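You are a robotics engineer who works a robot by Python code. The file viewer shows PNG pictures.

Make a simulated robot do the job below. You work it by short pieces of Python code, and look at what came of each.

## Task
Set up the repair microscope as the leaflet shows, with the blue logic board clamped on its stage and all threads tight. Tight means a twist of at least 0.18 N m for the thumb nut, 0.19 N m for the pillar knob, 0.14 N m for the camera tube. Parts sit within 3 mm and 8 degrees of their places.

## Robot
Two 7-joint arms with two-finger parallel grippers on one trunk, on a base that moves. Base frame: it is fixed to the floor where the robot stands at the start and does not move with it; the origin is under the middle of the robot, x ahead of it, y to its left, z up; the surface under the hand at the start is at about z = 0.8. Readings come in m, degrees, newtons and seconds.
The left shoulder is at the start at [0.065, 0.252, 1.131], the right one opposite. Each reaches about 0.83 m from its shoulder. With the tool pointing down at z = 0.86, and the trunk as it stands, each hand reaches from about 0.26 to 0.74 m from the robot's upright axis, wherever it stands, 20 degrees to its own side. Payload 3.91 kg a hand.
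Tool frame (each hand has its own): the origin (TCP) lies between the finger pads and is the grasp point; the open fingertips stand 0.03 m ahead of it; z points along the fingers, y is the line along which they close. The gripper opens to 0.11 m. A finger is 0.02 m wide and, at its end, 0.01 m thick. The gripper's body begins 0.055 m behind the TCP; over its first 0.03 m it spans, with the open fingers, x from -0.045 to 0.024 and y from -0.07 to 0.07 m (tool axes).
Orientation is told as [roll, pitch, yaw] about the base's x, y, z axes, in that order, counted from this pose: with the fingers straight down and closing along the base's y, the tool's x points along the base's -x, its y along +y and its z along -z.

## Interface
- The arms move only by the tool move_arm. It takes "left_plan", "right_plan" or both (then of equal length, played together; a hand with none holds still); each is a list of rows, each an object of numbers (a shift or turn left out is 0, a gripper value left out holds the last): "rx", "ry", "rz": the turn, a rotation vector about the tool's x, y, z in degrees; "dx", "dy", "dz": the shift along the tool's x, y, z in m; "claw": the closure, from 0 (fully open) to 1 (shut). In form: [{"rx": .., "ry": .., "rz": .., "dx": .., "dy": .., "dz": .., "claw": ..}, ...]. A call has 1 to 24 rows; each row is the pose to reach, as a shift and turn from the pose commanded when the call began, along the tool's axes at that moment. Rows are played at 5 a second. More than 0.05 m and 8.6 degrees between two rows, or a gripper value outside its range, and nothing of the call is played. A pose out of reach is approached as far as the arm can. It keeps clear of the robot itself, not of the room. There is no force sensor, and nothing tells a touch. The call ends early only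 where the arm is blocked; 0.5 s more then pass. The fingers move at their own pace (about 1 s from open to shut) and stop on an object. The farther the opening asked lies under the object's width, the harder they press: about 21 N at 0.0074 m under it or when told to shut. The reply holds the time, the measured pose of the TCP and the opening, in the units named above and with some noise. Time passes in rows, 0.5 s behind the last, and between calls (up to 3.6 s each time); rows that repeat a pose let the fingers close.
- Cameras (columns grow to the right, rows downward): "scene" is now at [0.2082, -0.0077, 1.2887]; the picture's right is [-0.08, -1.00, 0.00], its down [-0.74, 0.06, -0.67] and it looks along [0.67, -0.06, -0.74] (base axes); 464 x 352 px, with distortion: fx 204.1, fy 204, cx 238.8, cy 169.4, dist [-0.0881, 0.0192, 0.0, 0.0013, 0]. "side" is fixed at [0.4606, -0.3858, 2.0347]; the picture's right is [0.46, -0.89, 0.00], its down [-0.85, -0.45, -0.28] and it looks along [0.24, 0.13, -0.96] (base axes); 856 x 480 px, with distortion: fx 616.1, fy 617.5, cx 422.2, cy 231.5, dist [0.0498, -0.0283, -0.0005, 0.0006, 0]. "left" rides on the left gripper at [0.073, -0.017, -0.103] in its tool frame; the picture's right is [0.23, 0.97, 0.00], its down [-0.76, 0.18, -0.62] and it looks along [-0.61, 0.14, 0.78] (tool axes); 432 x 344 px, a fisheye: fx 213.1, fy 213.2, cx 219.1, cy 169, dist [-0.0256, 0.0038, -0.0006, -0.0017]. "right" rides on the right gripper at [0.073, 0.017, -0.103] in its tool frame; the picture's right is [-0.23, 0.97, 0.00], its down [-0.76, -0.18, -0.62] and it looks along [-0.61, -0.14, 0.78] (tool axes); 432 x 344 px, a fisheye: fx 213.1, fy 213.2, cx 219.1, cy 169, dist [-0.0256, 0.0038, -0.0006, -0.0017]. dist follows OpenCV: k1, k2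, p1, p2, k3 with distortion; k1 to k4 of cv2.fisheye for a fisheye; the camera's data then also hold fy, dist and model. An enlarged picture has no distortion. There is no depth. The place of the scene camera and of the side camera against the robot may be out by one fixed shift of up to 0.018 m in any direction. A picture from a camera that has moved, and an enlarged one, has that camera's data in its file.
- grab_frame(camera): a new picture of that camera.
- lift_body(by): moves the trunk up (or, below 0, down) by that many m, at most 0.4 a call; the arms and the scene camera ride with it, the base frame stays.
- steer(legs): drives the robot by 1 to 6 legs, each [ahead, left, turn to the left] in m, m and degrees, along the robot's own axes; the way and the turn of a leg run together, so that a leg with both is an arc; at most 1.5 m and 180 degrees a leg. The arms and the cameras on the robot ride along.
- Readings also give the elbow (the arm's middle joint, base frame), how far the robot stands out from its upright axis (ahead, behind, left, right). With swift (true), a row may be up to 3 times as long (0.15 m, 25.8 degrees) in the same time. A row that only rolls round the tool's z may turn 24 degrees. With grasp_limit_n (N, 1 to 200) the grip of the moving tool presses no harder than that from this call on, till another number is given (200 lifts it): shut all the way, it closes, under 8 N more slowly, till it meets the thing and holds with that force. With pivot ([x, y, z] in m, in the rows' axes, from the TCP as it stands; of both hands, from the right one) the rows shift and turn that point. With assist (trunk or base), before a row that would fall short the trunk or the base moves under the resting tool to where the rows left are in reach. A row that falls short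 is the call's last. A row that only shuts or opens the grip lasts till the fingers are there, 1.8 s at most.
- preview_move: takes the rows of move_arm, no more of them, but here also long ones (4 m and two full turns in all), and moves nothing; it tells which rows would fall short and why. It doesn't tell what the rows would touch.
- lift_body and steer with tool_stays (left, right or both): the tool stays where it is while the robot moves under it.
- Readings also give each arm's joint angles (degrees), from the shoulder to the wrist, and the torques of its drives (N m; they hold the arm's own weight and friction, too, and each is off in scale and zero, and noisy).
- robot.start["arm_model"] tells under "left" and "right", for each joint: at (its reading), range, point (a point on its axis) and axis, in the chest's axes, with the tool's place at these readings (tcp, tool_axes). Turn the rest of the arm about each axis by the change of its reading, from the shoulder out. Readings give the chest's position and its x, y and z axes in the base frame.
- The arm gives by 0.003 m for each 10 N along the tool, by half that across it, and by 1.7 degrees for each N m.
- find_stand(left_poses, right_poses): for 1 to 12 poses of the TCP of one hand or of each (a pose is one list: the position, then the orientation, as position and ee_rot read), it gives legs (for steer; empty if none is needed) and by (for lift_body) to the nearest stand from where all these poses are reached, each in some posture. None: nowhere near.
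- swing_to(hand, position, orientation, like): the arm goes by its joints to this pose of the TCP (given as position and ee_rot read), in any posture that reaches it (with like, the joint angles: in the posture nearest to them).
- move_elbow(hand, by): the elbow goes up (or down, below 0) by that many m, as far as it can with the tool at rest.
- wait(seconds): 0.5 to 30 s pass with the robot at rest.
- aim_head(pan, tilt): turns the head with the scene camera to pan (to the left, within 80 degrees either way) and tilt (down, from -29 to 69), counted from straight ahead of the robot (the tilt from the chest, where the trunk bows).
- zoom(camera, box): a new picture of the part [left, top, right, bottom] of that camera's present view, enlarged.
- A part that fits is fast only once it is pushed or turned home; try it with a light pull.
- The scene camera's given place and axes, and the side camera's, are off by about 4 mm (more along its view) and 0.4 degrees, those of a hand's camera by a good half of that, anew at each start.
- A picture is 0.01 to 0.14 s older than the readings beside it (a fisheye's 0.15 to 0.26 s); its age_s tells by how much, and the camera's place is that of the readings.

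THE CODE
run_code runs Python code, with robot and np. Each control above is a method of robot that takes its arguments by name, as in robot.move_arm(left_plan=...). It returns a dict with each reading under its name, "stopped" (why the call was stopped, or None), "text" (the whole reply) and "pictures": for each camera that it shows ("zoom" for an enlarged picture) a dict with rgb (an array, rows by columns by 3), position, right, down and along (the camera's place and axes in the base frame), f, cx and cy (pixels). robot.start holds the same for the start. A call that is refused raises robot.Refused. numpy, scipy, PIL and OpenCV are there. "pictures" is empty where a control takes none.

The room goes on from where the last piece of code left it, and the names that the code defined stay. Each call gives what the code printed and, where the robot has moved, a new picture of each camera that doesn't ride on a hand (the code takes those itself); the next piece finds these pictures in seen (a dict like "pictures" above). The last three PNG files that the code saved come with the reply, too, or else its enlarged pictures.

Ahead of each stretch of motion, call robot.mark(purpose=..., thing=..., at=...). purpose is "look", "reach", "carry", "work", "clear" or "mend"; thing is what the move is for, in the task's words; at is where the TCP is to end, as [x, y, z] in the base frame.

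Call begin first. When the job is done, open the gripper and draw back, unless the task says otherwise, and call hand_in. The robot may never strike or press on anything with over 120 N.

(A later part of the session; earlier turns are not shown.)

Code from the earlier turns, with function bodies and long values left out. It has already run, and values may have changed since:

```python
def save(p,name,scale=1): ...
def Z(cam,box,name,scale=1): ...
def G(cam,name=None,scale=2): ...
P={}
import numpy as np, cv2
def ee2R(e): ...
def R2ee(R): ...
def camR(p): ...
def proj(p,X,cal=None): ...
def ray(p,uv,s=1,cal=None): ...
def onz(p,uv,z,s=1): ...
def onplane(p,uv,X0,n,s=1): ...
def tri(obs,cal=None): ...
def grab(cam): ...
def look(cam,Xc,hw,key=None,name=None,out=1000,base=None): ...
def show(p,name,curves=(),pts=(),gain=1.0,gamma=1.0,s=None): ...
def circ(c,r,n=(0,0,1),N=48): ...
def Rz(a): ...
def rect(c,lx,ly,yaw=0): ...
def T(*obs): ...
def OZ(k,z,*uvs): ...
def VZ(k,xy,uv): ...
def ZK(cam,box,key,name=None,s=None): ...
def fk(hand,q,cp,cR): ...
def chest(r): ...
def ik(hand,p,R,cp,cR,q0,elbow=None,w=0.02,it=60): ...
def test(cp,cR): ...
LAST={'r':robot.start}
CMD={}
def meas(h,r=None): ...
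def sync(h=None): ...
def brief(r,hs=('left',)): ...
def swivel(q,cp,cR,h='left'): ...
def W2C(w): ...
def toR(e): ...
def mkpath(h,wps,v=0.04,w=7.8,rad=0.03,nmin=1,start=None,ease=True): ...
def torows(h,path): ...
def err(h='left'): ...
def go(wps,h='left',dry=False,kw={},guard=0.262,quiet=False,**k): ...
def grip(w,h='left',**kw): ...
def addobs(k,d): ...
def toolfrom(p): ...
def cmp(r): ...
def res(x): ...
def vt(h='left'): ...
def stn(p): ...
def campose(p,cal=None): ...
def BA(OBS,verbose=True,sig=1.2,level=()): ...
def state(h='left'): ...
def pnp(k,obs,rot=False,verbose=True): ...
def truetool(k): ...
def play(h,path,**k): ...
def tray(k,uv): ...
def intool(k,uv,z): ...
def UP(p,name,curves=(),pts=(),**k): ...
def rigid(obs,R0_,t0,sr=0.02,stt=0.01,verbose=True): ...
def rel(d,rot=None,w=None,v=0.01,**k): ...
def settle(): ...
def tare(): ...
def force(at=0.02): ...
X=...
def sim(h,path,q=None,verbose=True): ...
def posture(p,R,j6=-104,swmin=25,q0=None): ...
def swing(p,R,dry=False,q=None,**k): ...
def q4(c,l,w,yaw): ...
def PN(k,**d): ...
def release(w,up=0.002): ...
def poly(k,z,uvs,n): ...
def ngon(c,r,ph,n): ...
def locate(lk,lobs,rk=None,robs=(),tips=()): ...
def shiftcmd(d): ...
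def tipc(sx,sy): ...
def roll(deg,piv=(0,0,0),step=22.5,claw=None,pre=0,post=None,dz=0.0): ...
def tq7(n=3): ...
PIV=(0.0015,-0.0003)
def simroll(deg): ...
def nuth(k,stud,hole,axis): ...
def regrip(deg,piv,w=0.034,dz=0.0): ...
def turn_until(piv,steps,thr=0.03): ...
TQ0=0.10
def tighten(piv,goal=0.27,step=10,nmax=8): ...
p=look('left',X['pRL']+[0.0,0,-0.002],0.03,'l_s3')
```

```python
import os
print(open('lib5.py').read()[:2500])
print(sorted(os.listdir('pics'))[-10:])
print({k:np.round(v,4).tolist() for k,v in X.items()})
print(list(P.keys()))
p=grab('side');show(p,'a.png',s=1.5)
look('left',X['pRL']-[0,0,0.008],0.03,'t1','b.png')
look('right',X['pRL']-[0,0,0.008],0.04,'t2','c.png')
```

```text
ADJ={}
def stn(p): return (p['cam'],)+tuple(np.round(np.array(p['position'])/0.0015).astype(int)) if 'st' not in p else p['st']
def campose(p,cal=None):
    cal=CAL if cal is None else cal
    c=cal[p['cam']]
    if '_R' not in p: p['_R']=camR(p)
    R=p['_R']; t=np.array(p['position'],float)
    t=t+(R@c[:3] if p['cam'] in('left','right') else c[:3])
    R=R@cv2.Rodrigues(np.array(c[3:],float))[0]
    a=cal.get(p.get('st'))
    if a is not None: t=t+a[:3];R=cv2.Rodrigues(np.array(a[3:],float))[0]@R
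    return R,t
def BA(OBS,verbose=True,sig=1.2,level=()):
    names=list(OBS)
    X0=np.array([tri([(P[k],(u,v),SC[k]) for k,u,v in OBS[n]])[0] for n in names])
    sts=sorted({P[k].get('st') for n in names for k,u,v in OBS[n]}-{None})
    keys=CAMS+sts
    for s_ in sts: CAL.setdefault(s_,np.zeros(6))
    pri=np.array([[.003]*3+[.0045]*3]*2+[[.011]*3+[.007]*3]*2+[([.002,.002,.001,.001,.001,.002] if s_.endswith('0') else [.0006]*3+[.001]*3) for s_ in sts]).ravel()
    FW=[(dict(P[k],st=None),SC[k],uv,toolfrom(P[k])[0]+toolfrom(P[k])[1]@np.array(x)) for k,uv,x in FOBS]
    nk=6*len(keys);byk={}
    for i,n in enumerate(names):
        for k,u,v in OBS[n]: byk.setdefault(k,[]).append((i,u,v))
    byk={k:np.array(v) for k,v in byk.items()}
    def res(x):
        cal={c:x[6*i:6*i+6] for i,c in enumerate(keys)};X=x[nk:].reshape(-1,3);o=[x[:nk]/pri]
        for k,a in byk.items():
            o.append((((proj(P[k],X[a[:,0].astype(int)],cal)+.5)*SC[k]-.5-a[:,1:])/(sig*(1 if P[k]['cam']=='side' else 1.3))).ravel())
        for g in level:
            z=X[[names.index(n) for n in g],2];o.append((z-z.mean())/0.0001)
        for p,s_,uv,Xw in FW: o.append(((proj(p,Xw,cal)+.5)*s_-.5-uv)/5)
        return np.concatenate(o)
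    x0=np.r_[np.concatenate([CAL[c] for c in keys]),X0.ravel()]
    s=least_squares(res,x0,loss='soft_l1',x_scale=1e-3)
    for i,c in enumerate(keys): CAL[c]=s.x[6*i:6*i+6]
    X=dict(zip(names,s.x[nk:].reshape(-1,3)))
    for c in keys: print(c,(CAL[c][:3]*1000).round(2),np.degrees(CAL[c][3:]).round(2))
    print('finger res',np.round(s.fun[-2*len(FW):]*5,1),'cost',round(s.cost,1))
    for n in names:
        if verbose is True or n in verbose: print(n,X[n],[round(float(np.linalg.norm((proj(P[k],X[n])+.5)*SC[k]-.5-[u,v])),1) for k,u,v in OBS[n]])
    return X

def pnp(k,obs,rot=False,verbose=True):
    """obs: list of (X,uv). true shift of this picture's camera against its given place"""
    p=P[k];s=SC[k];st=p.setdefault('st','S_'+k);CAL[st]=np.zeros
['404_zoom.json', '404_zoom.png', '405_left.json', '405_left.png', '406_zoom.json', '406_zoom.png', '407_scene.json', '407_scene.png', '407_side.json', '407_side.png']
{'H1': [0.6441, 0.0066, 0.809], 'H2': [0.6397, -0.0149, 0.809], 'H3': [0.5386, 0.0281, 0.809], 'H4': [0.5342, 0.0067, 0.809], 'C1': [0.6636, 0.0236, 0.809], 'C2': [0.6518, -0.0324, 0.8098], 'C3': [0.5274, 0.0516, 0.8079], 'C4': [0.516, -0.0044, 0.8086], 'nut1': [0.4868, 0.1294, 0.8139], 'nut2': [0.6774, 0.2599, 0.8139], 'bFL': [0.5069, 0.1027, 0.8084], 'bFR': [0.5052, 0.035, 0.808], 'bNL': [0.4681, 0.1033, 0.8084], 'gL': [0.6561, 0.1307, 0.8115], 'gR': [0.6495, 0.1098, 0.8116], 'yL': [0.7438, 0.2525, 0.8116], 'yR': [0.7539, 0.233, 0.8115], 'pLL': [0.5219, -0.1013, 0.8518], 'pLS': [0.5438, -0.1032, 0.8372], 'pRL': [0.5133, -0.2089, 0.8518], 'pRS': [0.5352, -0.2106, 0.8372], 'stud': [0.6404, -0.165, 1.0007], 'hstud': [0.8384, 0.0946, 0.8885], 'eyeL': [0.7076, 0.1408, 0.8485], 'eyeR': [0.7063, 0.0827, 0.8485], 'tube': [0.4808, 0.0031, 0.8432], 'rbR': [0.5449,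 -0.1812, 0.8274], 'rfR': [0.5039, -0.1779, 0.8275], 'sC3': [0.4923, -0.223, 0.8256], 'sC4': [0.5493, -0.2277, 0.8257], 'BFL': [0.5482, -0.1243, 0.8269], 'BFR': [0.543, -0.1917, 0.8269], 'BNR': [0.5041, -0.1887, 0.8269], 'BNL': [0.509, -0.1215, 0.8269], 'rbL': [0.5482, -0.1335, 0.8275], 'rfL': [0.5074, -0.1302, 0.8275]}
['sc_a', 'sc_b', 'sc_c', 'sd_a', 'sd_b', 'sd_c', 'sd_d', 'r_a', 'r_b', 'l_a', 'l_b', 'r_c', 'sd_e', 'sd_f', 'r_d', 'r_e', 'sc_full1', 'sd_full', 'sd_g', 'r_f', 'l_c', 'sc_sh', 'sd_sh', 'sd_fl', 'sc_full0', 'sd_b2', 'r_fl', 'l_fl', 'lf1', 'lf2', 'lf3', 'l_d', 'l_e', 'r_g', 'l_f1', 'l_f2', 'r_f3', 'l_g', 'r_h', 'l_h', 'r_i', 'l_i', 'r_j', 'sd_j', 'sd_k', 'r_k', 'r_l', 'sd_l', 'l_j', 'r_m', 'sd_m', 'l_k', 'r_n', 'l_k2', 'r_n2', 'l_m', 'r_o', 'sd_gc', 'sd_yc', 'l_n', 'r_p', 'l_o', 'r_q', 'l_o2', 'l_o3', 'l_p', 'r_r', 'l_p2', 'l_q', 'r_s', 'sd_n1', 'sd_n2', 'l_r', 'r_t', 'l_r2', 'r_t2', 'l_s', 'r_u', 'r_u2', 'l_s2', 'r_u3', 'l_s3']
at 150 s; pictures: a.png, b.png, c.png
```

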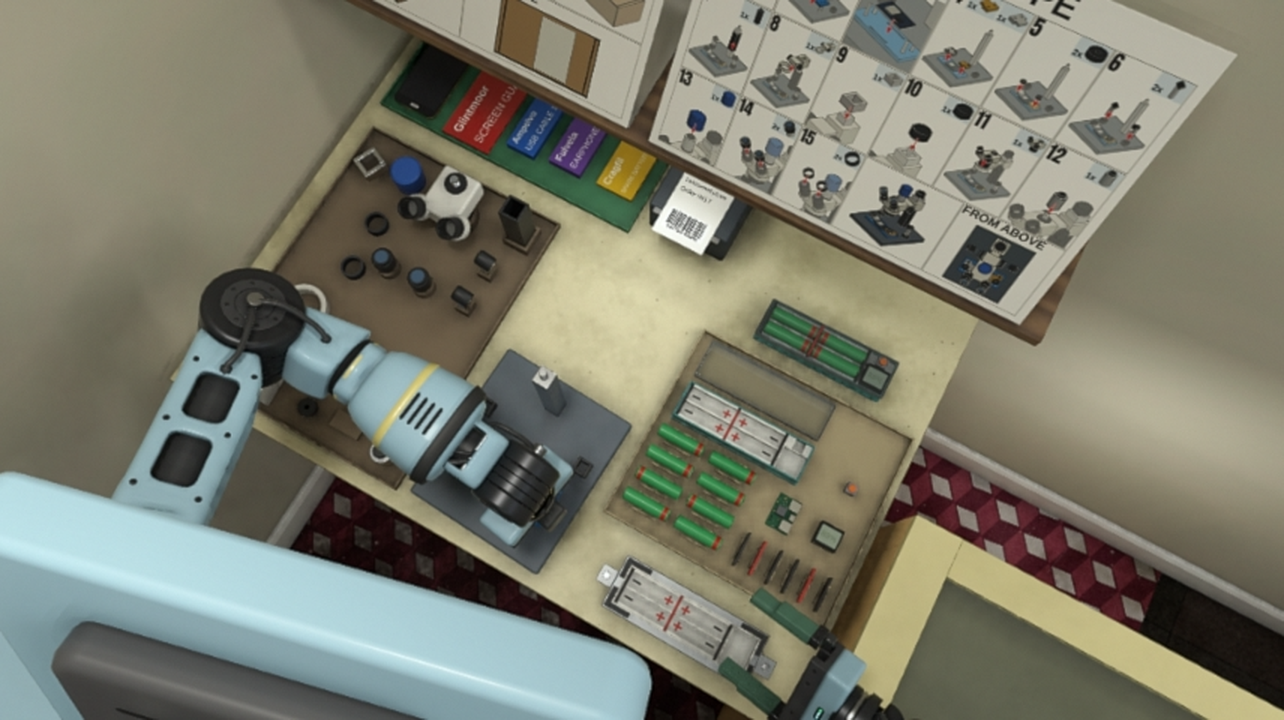

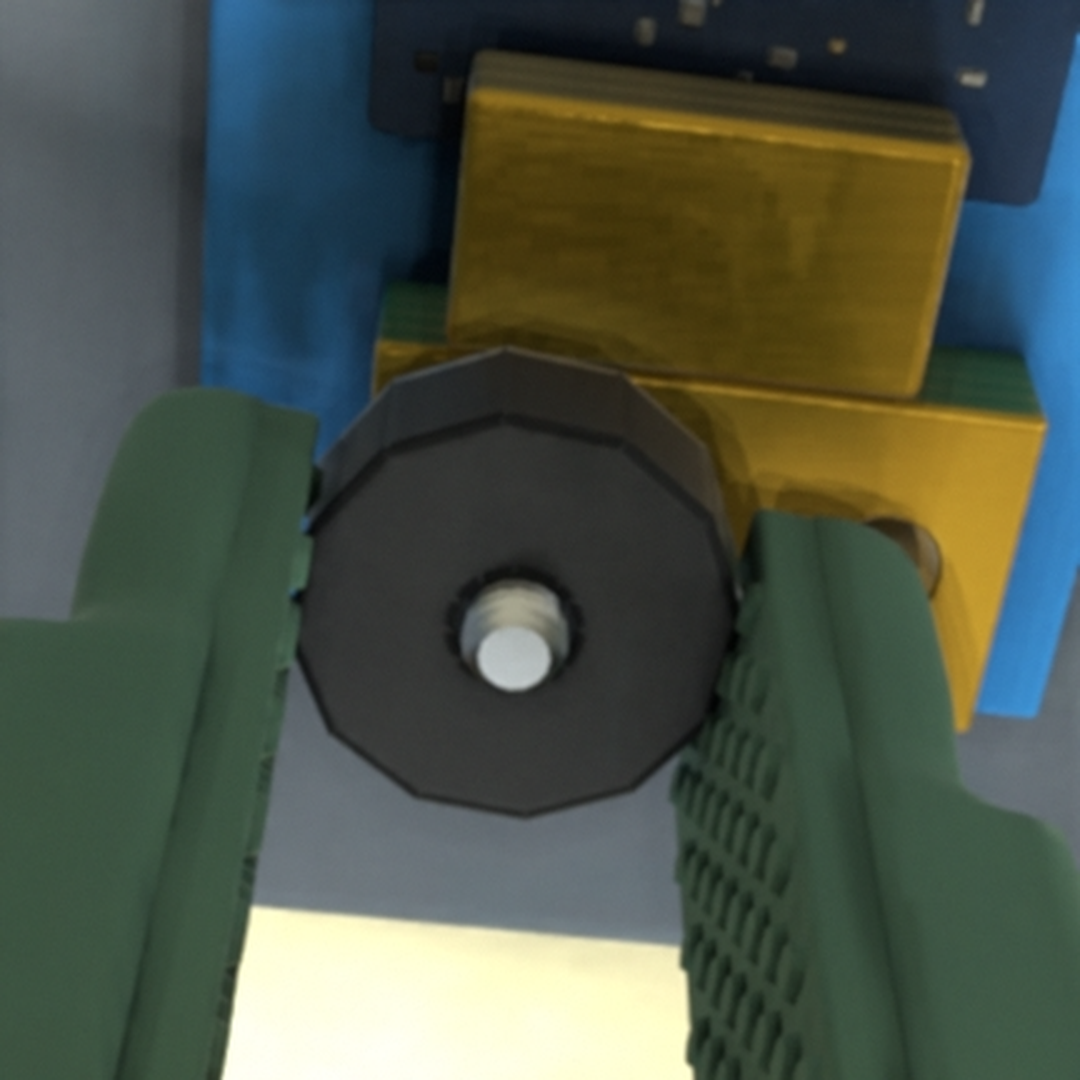

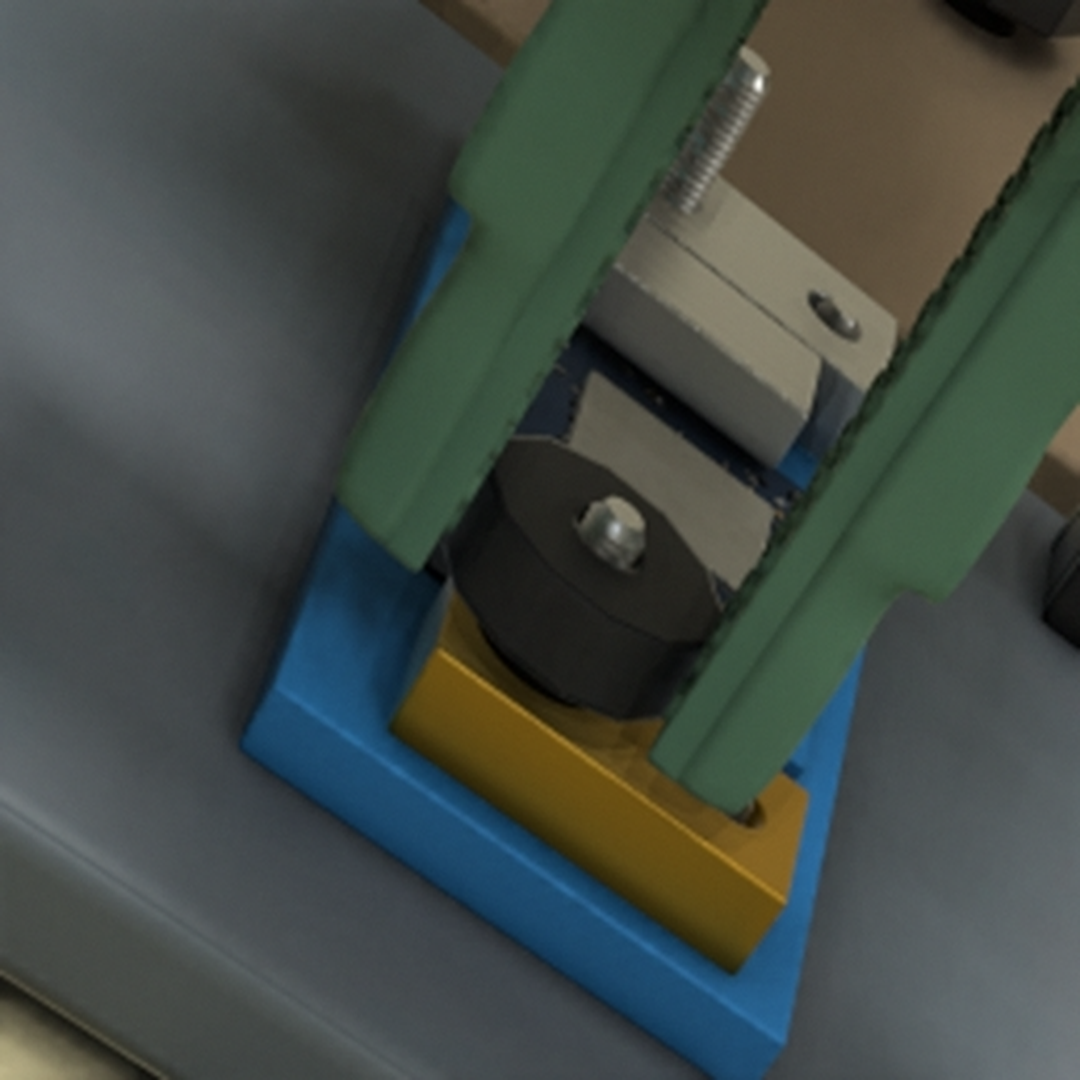

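```python
robot.mark(purpose='work',thing='thumb nut (right)',at=[float(v) for v in CMD['left'][0]])
r=roll(8,PIV);print(tq7(2))
look('left',X['pRL']-[0,0,0.008],0.03,'t3','b.png')
```

```text
roll 8 t 150.6 pos [0.5131, -0.2114, 0.8718] yaw -108.5 w 0.025 j7 -11.4 tq7 -0.19 err [ 2.8 -0.   1.2] [0.06 0.19 0.5 ]
[-0.13, -0.03]
at 152 s; pictures: scene, side, b.png
```

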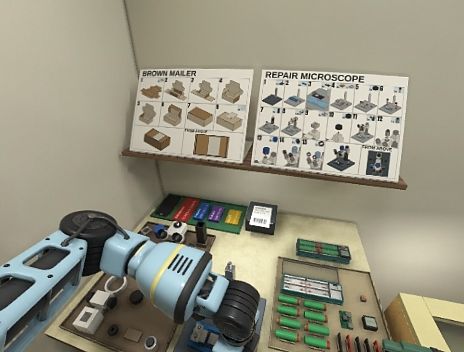

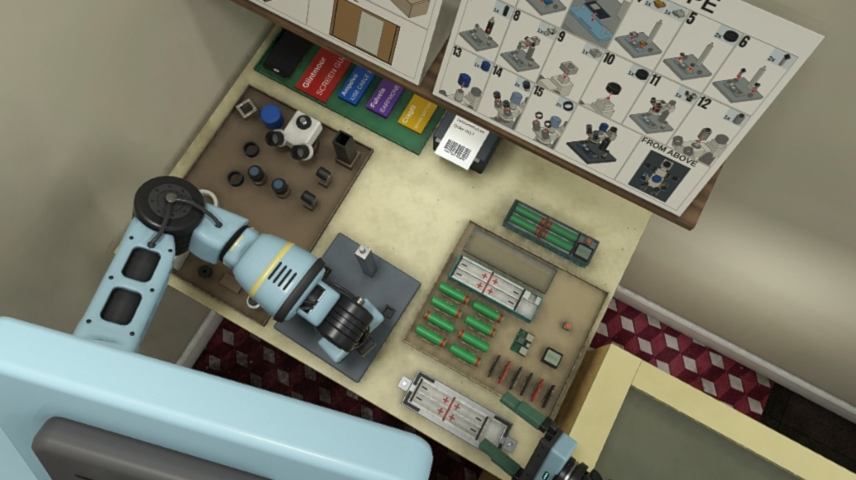

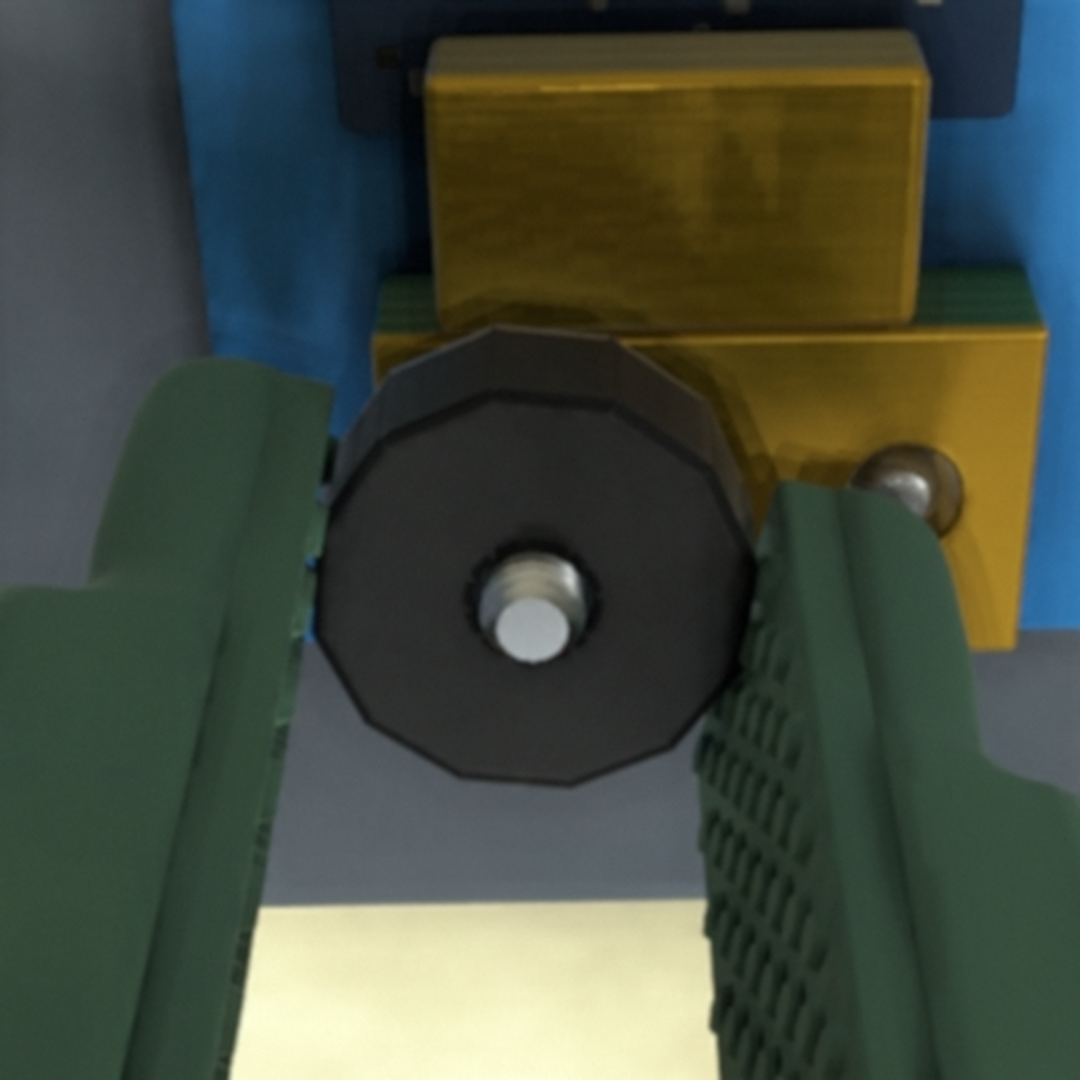

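```python
p=look('side',X['nut1'],0.05,'sd_n3')
show(p,'a.png',[circ(X['nut1'],0.0129)],gamma=0.6)
print(LAST['r']['left_joint angles'],LAST['r']['left_elbow'])
pre,st=release(0.036)
p0,R0_=st
for yaw in (85,):
    path=pre+mkpath('left',[(p0+[0,0,0.03],[0,0,-95]),((0.51,-0.05,0.905),[0,0,-10]),((0.488,0.1294,0.875),[0,0,yaw]),((0.488,0.1294,0.862),[0,0,yaw])],start=st)
    sim('left',path)
q=swing((0.487,0.1294,0.865),[0,0,85],dry=True)
```

```text
[81.8, 25.2, -105.9, 117.1, 63.7, -77.5, -11.5] [0.5243, 0.0881, 1.1422]
sim left rows 29 err 0.0000 elbow ymax 0.300 zmin 1.142 end [0.283 0.299 1.208] q [ 62.  83. -89. 122.  64. -62. 130.] j6 -83..-62 j7 -11..130 j2min 25
swing q [  -6.   42.    8.  123.   44. -103.  102.] err 0.0000 sw 53 elbow [0.19  0.196 1.006] ymax 0.196
   tip [ 0.514 -0.211  0.843] [   0.    0. -109.]
   tip [ 0.512 -0.241  0.859] [ -2.  -8. -88.]
   tip [ 0.523 -0.247  0.871] [ -8. -13. -65.]
   tip [ 0.54  -0.228  0.876] [-14. -12. -40.]
   tip [ 0.554 -0.185  0.871] [-19.  -7. -15.]
   tip [ 0.56  -0.123  0.858] [-18.   0.  10.]
   tip [ 0.552 -0.046  0.843] [-13.   5.  35.]
   tip [0.527 0.04  0.833] [-6.  5. 60.]
   tip [0.487 0.129 0.835] [ 0.  0. 85.]
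at 152 s; pictures: a.png
```

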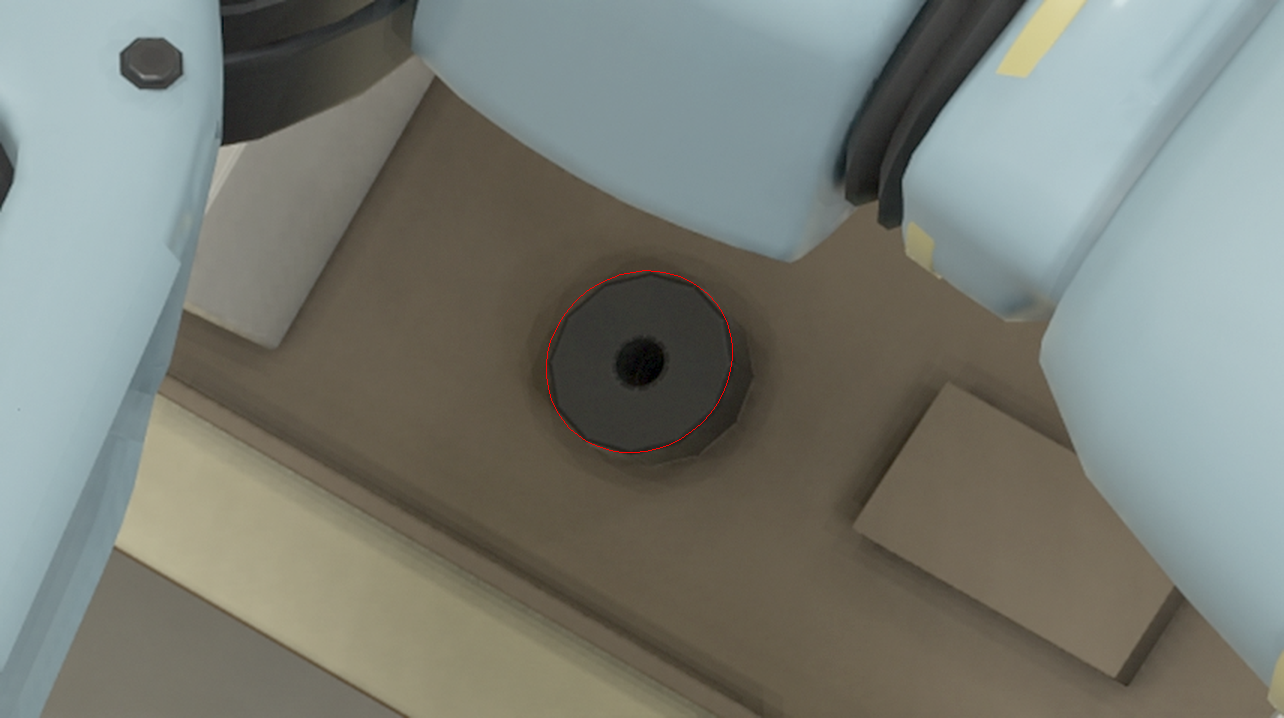

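```python
c=OZ('sd_n3',0.8139,(651,273),(697,286),(728,322),(552,362),(567,315),(605,283),(556,410),(588,443))
a=np.degrees(np.arctan2(c[:,1]-X['nut1'][1],c[:,0]-X['nut1'][0]));print(a.round(1),(a%30).round(1),np.linalg.norm(c[:,:2]-X['nut1'][:2],axis=1).round(4))
# hand shape for clearance checks
def handpts(p,R,w=0.036):
    L=[]
    for sy in(-1,1):
        for sx in(-1,1):
            for z in np.linspace(0.03,-0.05,5): L.append([sx*0.01,sy*(w/2+(0.01 if z>0.009 else 0.016)),z]);L.append([sx*0.01,sy*w/2,z])
    for x in np.linspace(-0.045,0.024,5):
        for y in np.linspace(-0.07,0.07,11):
            for z in(-0.055,-0.07,-0.085): L.append([x,y,z])
    for z in np.linspace(-0.09,-0.24,8):
        for t in np.linspace(0,2*np.pi,16,endpoint=False): L.append([0.055*np.cos(t),0.055*np.sin(t),z])
    for x in(0.05,0.075,0.1):
        for y in(-0.04,-0.017,0.01):
            for z in(-0.085,-0.105,-0.125): L.append([x,y,z])
    return np.array(L)@R.T+p
OBST={'pillar':((0.6404,-0.165),0.016,1.001),'pLL':((0.5219,-0.1013),0.004,0.852),'pRL':((0.5133,-0.2089),0.013,0.852),'tube':((0.481,0.003),0.016,0.845),'knob':((0.58,0.117),0.019,0.824),
 'lamp1':((0.707,0.01),0.02,0.875),'lamp2':((0.765,0.01),0.02,0.875),'sleeve':((0.833,-0.004),0.021,0.907),'eyeL':((0.7076,0.1408),0.016,0.85),'eyeR':((0.7063,0.0827),0.016,0.85),
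 'head':((0.82,0.095),0.06,0.905),'fa_block':((0.49,0.21),0.033,0.85),'fa_gear':((0.55,0.21),0.04,0.87)}
def clear(poses,w=0.036,skip=(),thr=0.03):
    out={}
    for i,(p,R) in enumerate([(q[0],q[1]) for q in poses]):
        H=handpts(p,R,w)
        for k,(c,r,zt) in OBST.items():
            if k in skip: continue
            dr=np.maximum(np.linalg.norm(H[:,:2]-c,axis=1)-r,0);dz=np.maximum(H[:,2]-zt,0);d=np.hypot(dr,dz).min()
            if d<out.get(k,(thr,0))[0]: out[k]=(round(float(d),4),i)
    print('clearance',out);return out
def swingposes(q0,q1,n=25):
    cp,cR=chest(LAST['r']);return [fk('left',np.array(q0)+(np.array(q1)-q0)*s,cp,cR)[:2] for s in np.linspace(0,1,n)]
pre,st=release(0.036)
path1=pre+mkpath('left',[(st[0]+[0,0,0.015],None),(st[0]+[-0.005,0.02,0.04],[0,0,-98])],start=st)
q1,_,_=sim('left',path1);clear(path1)
q2,e,elb=posture((0.487,0.1294,0.89),ee2R([0,0,85]));print(q2,elb)
ps=swingposes(q1,q2);clear(ps,thr=0.05);print(np.array([p+R[:,2]*.03 for p,R in ps[::3]]).round(3))
```

```text
[  25.9   -5.4  -36.9  118.    86.    55.4  149.9 -179.8] [25.9 24.6 23.1 28.  26.  25.4 29.9  0.2] [0.0126 0.0128 0.0131 0.0122 0.0126 0.0126 0.0129 0.013 ]
sim left rows 5 err 0.0000 elbow ymax 0.112 zmin 1.142 end [0.519 0.112 1.159] q [  84.   30. -102.  124.   67.  -82.   -0.] j6 -82..-78 j7 -11..-0 j2min 25
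clearance {'pRL': (0.0044, 1)}
[  -5.6933   46.7173    7.8649  125.6499   48.8838 -103.9702  105.9968] [0.1962 0.2168 1.025 ]
clearance {'pillar': (0.0147, 8), 'pRL': (0.0306, 0), 'pLL': (0.0298, 14), 'tube': (0.0204, 19), 'knob': (0.0479, 23), 'fa_block': (0.0402, 24), 'fa_gear': (0.0407, 24)}
[[ 0.505 -0.191  0.883]
 [ 0.507 -0.216  0.894]
 [ 0.518 -0.218  0.902]
 [ 0.534 -0.198  0.903]
 [ 0.546 -0.158  0.896]
 [ 0.551 -0.101  0.883]
 [ 0.543 -0.03   0.868]
 [ 0.521  0.048  0.859]
 [ 0.487  0.129  0.86 ]]
at 152 s; pictures: none, as the robot has not moved
```

```python
path1=pre+mkpath('left',[(st[0]+[0,0,0.02],None),((0.50,-0.17,0.91),[0,0,-85]),((0.495,-0.07,0.915),[0,0,-45])],start=st)
q1,_,_=sim('left',path1);clear(path1)
q2,e,elb=posture((0.487,0.1294,0.885),ee2R([0,0,71]));print(q2,elb)
ps=swingposes(q1,q2);clear(ps,thr=0.06);print(np.array([p+R[:,2]*.03 for p,R in ps[::3]]).round(3))
```

```text
sim left rows 12 err 0.0000 elbow ymax 0.225 zmin 1.142 end [0.431 0.225 1.167] q [ 79.  54. -98. 134.  63. -81.  38.] j6 -82..-78 j7 -11..38 j2min 25
clearance {'pRL': (0.0044, 1)}
[  -5.8705   46.3883    7.4793  125.1251   48.2461 -103.3341   91.6281] [0.1951 0.2154 1.0236]
clearance {'pLL': (0.0404, 2), 'tube': (0.0349, 18), 'pillar': (0.0533, 12), 'knob': (0.0471, 23), 'fa_block': (0.0347, 24), 'fa_gear': (0.0469, 24)}
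[[ 0.495 -0.07   0.885]
 [ 0.509 -0.089  0.889]
 [ 0.522 -0.097  0.893]
 [ 0.535 -0.091  0.894]
 [ 0.544 -0.071  0.891]
 [ 0.547 -0.037  0.884]
 [ 0.54   0.009  0.874]
 [ 0.521  0.066  0.863]
 [ 0.487  0.129  0.855]]
at 152 s; pictures: none, as the robot has not moved
```

```python
path1=pre+mkpath('left',[(st[0]+[0,0,0.02],None),((0.50,-0.18,0.908),[0,0,-92]),((0.487,-0.11,0.912),[0,0,-65])],start=st)
q1,_,_=sim('left',path1);clear(path1)
q2,e,elb=posture((0.487,0.1294,0.875),ee2R([0,0,71]))
ps=swingposes(q1,q2);o=clear(ps,thr=0.06)
assert min(v[0] for v in o.values())>0.022
robot.mark(purpose='clear',thing='thumb nut (right)',at=[0.487,-0.11,0.912])
play('left',path1)
ps=swingposes(LAST['r']['left_joint angles'],q2);o=clear(ps,thr=0.06)
assert min(v[0] for v in o.values())>0.02
robot.mark(purpose='reach',thing='thumb nut (left)',at=[0.487,0.1294,0.834])
swing((0.487,0.1294,0.875),[0,0,71],q=q2)
settle();state()
p=look('left',X['nut1'],0.035,'l_t');show(p,'a.png',[circ(X['nut1'],0.0129)],gamma=0.7)
p=look('right',X['pRL']-[0,0,0.008],0.04,'t2','c.png')
```

```text
sim left rows 10 err 0.0000 elbow ymax 0.192 zmin 1.142 end [0.463 0.192 1.159] q [  80.   46. -101.  134.   62.  -82.   26.] j6 -82..-78 j7 -11..26 j2min 25
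clearance {'pRL': (0.0044, 1)}
clearance {'pLL': (0.0303, 0), 'pillar': (0.0421, 13), 'pRL': (0.0526, 6), 'tube': (0.0276, 19), 'knob': (0.0404, 23), 'fa_block': (0.0343, 24), 'fa_gear': (0.0469, 24)}
left t 154.6 pos [0.4892, -0.1113, 0.9126] rot [0.2, 0.0, -65.2] w 0.0 
  q [80.8, 46.3, -100.7, 133.5, 62.5, -81.9, 25.2] tq [8.26, 0.9, 6.39, 2.56, 0.21, 0.27, 0.11] elb [0.4646, 0.19, 1.1591]
  err mm [ 2.2 -1.3  0.6] deg [ 0.08 -0.18 -0.2 ]
clearance {'pLL': (0.0298, 0), 'pillar': (0.0418, 13), 'pRL': (0.0509, 6), 'tube': (0.0252, 19), 'knob': (0.0403, 23), 'fa_block': (0.0359, 24), 'fa_gear': (0.0486, 24)}
swing q [  -6.   44.    8.  124.   46. -104.   90.] err 0.0000 sw 55 elbow [0.193 0.206 1.013] ymax 0.206
left t 158.8 pos [0.4885, 0.1299, 0.8758] rot [-0.1, 0.2, 70.8] w 0.0 
  q [-5.8, 44.6, 7.9, 124.1, 46.7, -103.3, 89.6] tq [1.63, 10.49, 5.4, 4.26, 0.26, 0.15, 0.15] elb [0.1928, 0.2056, 1.0147]
  err mm [1.5 0.5 0.8] deg [-0.22 -0.03 -0.2 ]
cam-cmd [ 0.3 -3.  -1. ] [-0.12 -0.02 -0.21] read-cmd [1.6 0.3 0.8]
at 159 s; pictures: scene, side, a.png, c.png
```

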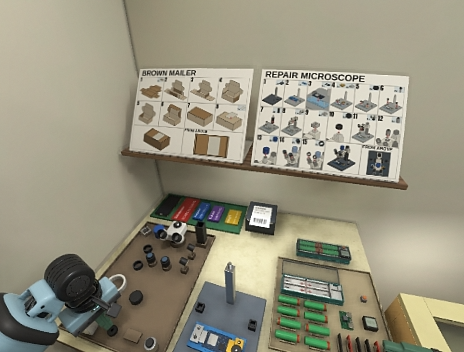

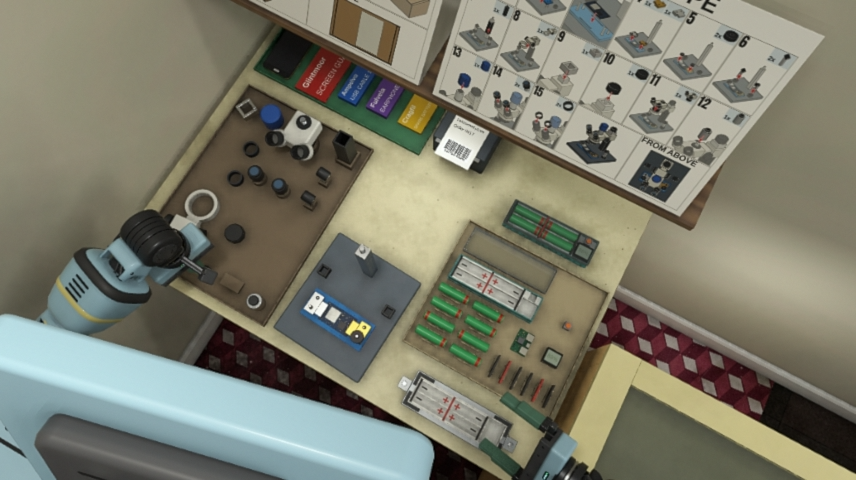

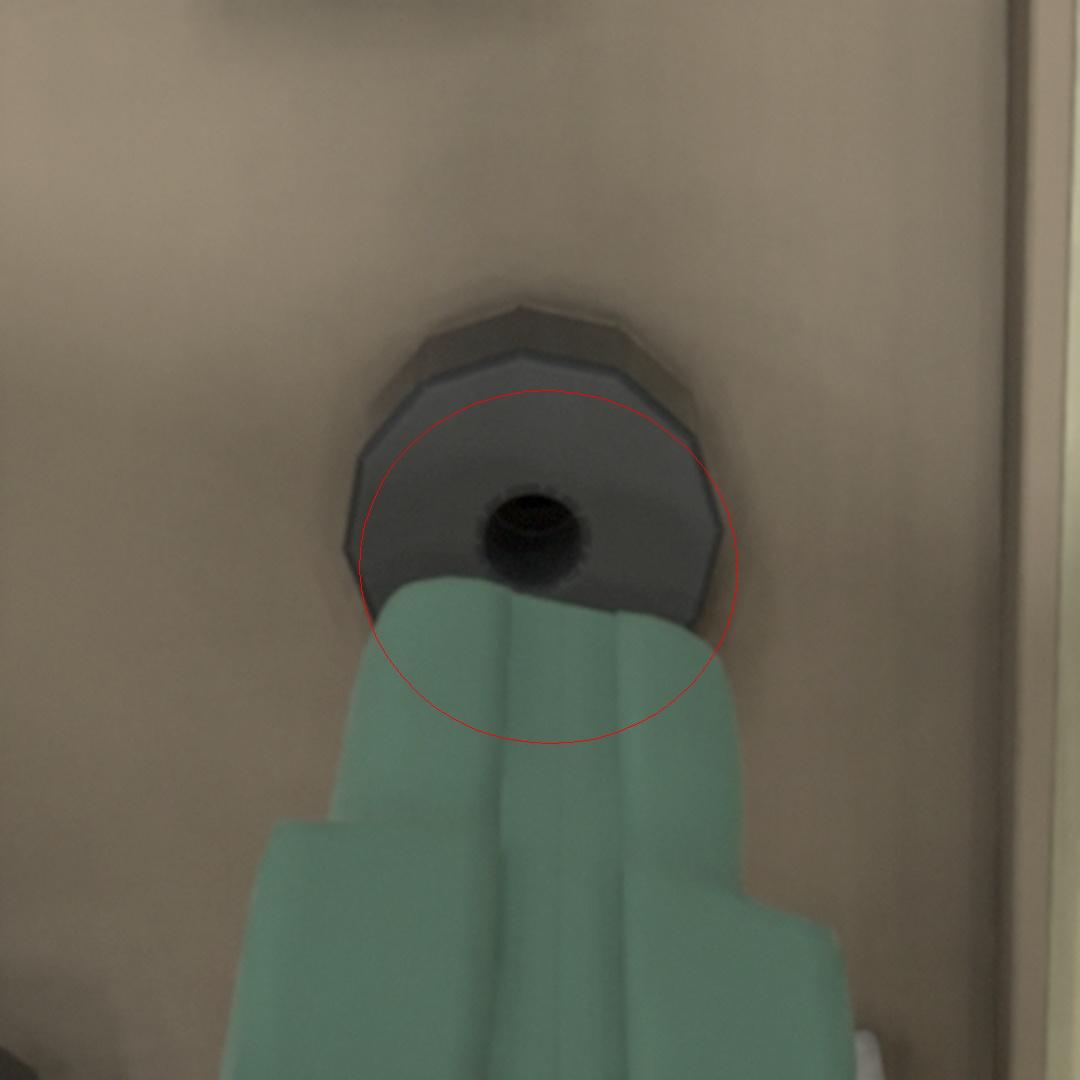

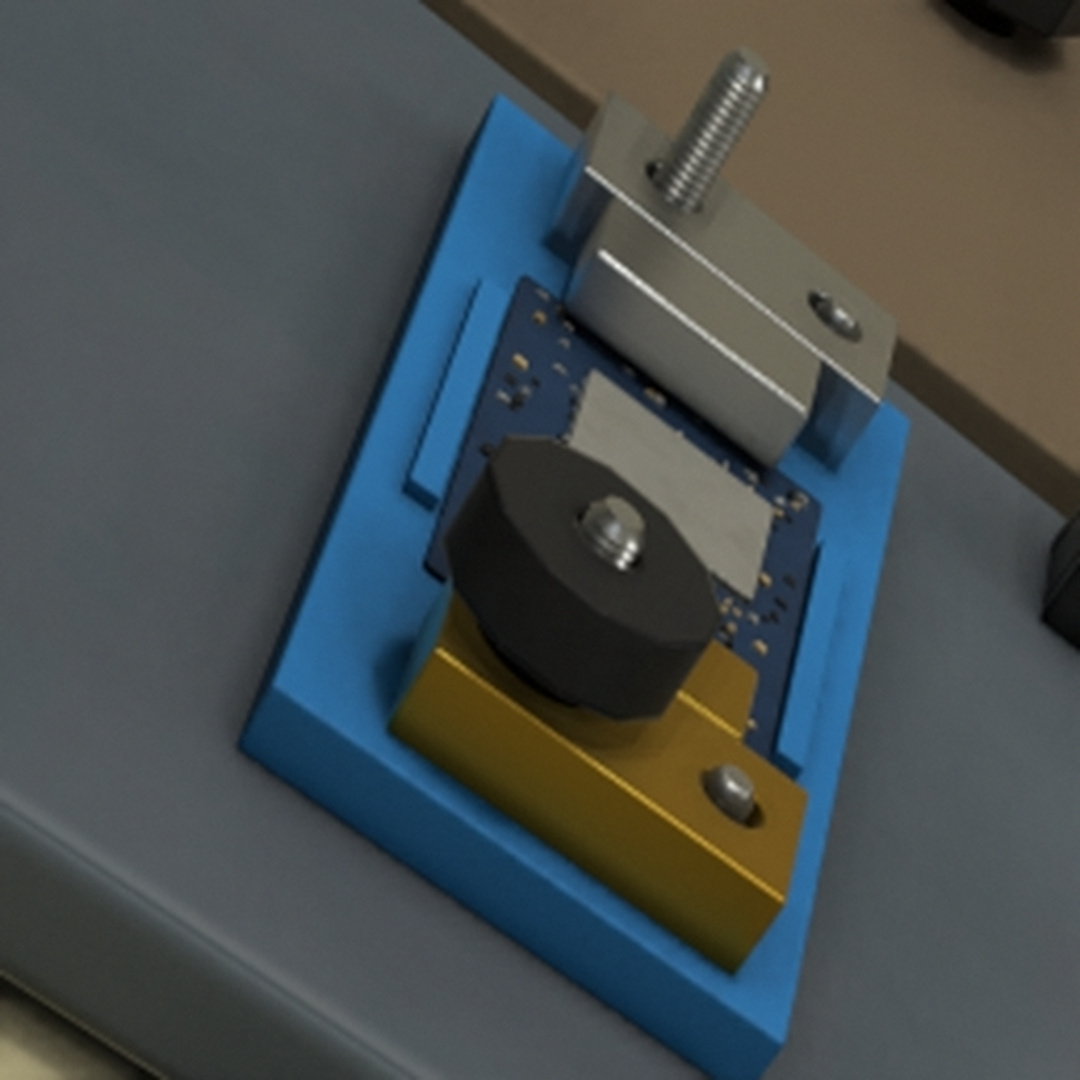

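```python
def leave(w,wps,up=0.002,n=2,**k):
    """open, then go on with the fingers open"""
    p0,R=CMD['left'];p1=p0+[0,0,up];wps=[tuple(x) for x in wps]
    if len(wps[0])<3 or wps[0][2] is None: wps[0]=(wps[0][0],wps[0][1],w)+tuple(wps[0][3:])
    return [(p1,R,W2C(w))]*n+mkpath('left',wps,start=(p1,R),**k)
del release
c=OZ('l_t',0.8139,(533,536),(346,547),(724,530),(522,349),(617,367),(694,436),(423,383),(358,459))
print(c.round(4));n0=c[0];print(np.degrees(np.arctan2(c[1:,1]-n0[1],c[1:,0]-n0[0]))%30,np.linalg.norm(c[1:]-n0,axis=1))
d=locate('l_t',[(X['nut1'],(534,537))])
print(intool('l_t',(534,537),0.875-0.8139))
```

```text
[[0.4876 0.1265 0.8139]
 [0.5003 0.1259 0.8139]
 [0.4747 0.1274 0.8139]
 [0.4867 0.1137 0.8139]
 [0.4807 0.1155 0.8139]
 [0.4762 0.1207 0.8139]
 [0.4934 0.1152 0.8139]
 [0.4984 0.1198 0.8139]]
[27.3292 25.6684 26.046  27.9467 26.8919 27.2548 28.5626] [0.0127 0.0129 0.0128 0.0129 0.0128 0.0127 0.0127]
true tool [0.4866 0.1288 0.8751] minus cmd [-0.44 -0.57  0.06] adj [-0.7  2.4  1. ] res [-0.4  1.2  0.5  0.   0.1]
[-0.0007 -0.      0.0611]
at 159 s; pictures: none, as the robot has not moved
```

```python
shiftcmd(d)
n=X['nut1']
path=mkpath('left',[((n[0],n[1],0.86),[0,0,72],0.036,0.008),((n[0],n[1],0.834),[0,0,72],0.036,0.013)])
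print(len(path));play('left',path)
grip(0.0)
p=look('left',X['nut1'],0.025,'l_t2','a.png')
```

```text
5
left t 160.6 pos [0.487, 0.1284, 0.8347] rot [0.0, 0.0, 72.0] w 0.0362 
  q [-6.7, 45.3, 2.5, 119.2, 44.1, -95.5, 90.7] tq [0.7, 9.42, 5.69, 4.71, 0.24, 0.33, 0.08] elb [0.1899, 0.2075, 1.0159]
  err mm [ 0.17 -1.    0.7 ] deg [0. 0. 0.]
left t 161.4 pos [0.4869, 0.1283, 0.8345] rot [0.0, 0.0, 72.0] w 0.0243 
  q [-6.7, 45.3, 2.5, 119.2, 44.0, -95.5, 90.7] tq [1.34, 9.75, 5.7, 4.55, 0.32, 0.25, 0.11] elb [0.1899, 0.2075, 1.0159]
  err mm [ 0.07 -1.1   0.5 ] deg [0. 0. 0.]
at 161 s; pictures: scene, side, a.png
```

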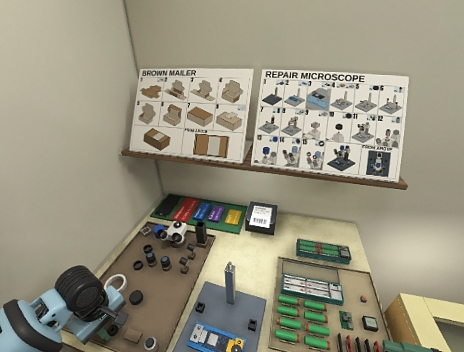

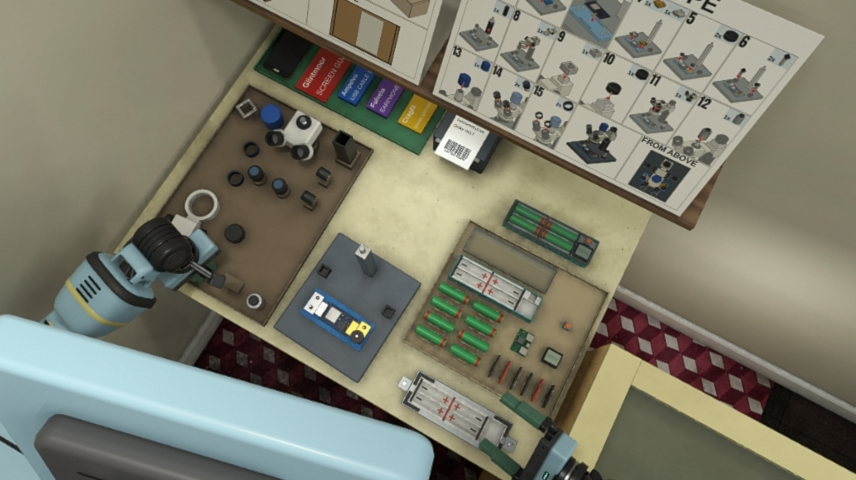

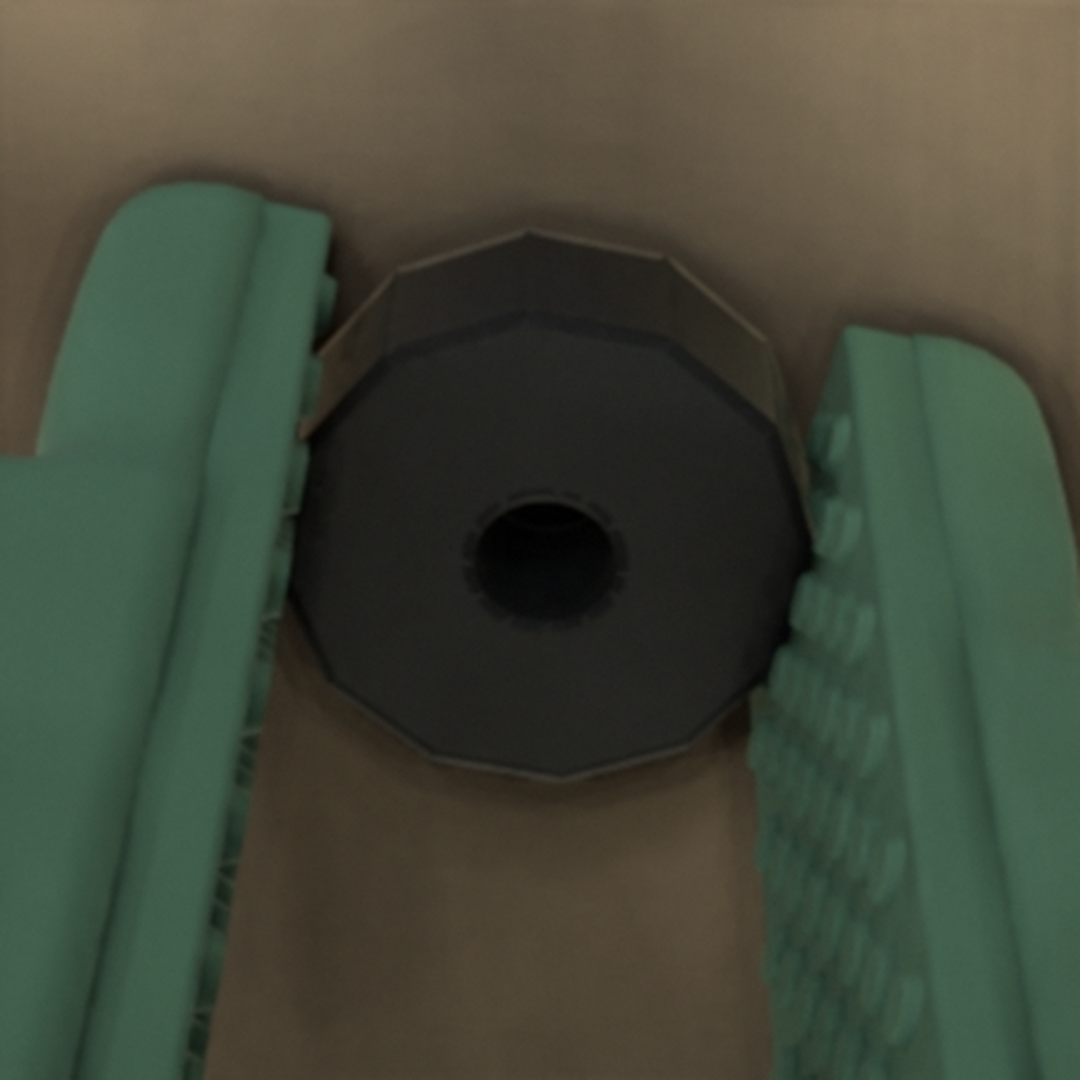

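```python
for z in(0.0201,0.021):
    c=np.array([intool('l_t2',uv,z) for uv in[(545,562),(527,311),(560,779),(672,337),(432,757),(385,357),(693,748)]])
    print(c[0].round(4),(c[1]+c[2])/2,np.linalg.norm(c[1]-c[2]),np.linalg.norm(c[3]-c[4]),np.linalg.norm(c[5]-c[6]))
off=(c[1:].mean(0));print(off)
NOFF=np.array([intool('l_t2',uv,0.0205) for uv in[(527,311),(560,779),(672,337),(432,757),(385,357),(693,748)]]).mean(0)
for yaw in(85,95,105):
    R=ee2R([0,0,yaw]);tg=X['pLL']-R@np.array([NOFF[0],NOFF[1],0]);tg[2]=0.8518+0.004+0.0335
    p0=CMD['left'][0]
    path=mkpath('left',[(p0+[0,0,0.03],None),((0.50,0.07,0.897),[0,0,76]),(tg+[0,0.01,0.008],R),(tg,R,None,0.01)])
    sim('left',path);clear(path,w=0.025)
```

```text
[-0.0012  0.0001  0.0201] [-0.001   0.0001  0.0201] 0.02615703738088152 0.02633807806427827 0.026256026904384097
[-0.0018  0.0002  0.021 ] [-0.0016  0.0002  0.021 ] 0.02634982133875903 0.026532196337620252 0.026449540439998222
[-0.0016  0.0002  0.021 ]
sim left rows 9 err 0.0000 elbow ymax 0.215 zmin 1.013 end [0.376 0.162 1.015] q [  39.   39.  -53.  126.   47. -106.  150.] j6 -106..-98 j7 92..150 j2min 39
clearance {'tube': (0.0221, 4), 'pLL': (0.0132, 8)}
sim left rows 9 err 0.0000 elbow ymax 0.215 zmin 1.013 end [0.376 0.161 1.015] q [  39.   39.  -53.  126.   48. -106.  160.] j6 -106..-98 j7 92..160 j2min 39
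clearance {'tube': (0.0221, 4), 'pLL': (0.0132, 8)}
sim left rows 9 err 0.0000 elbow ymax 0.215 zmin 1.013 end [0.376 0.161 1.015] q [  39.   39.  -53.  126.   48. -106.  170.] j6 -106..-98 j7 92..170 j2min 39
clearance {'tube': (0.0221, 4), 'pLL': (0.0133, 8)}
at 161 s; pictures: none, as the robot has not moved
```

```python
NOFF=np.array([-0.0009,0.0001,0.0197])
R=ee2R([0,0,95]);tg=X['pLL']-R@np.array([NOFF[0],NOFF[1],0]);tg[2]=0.8518+0.004+0.033
p0=CMD['left'][0]
path=mkpath('left',[(p0+[0,0,0.03],None),((0.50,0.07,0.897),[0,0,78]),(tg+[0,0.01,0.008],R),(tg,R,None,0.01)])
robot.mark(purpose='carry',thing='thumb nut (left)',at=[float(v) for v in tg-[0,0,0.017]])
play('left',path);settle();state()
lm=[X[k] for k in('pLL','pLS','pRS','sC3','sC4','rfR','rbR','rfL','rbL','BFL','BNL')]
p=look('left',X['pLL']+[0.005,-0.005,-0.005],0.04,'l_u');show(p,'a.png',pts=lm)
p=look('right',X['pLL']+[0,0,0.005],0.035,'r_v');show(p,'b.png',pts=lm)
```

```text
left t 163.7 pos [0.5232, -0.101, 0.8893] rot [0.0, 0.0, 95.0] w 0.0243 
  q [31.2, 33.9, -43.9, 125.5, 42.1, -111.3, 153.3] tq [5.88, 2.46, 4.85, 4.51, 0.27, 0.34, 0.07] elb [0.3543, 0.1375, 0.987]
  err mm [1.12 1.23 0.5 ] deg [0. 0. 0.]
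cam-cmd [ 1.3  1.1 -0.2] [-0.14  0.1   0.03] read-cmd [1.  1.3 0.4]
at 164 s; pictures: scene, side, a.png, b.png
```

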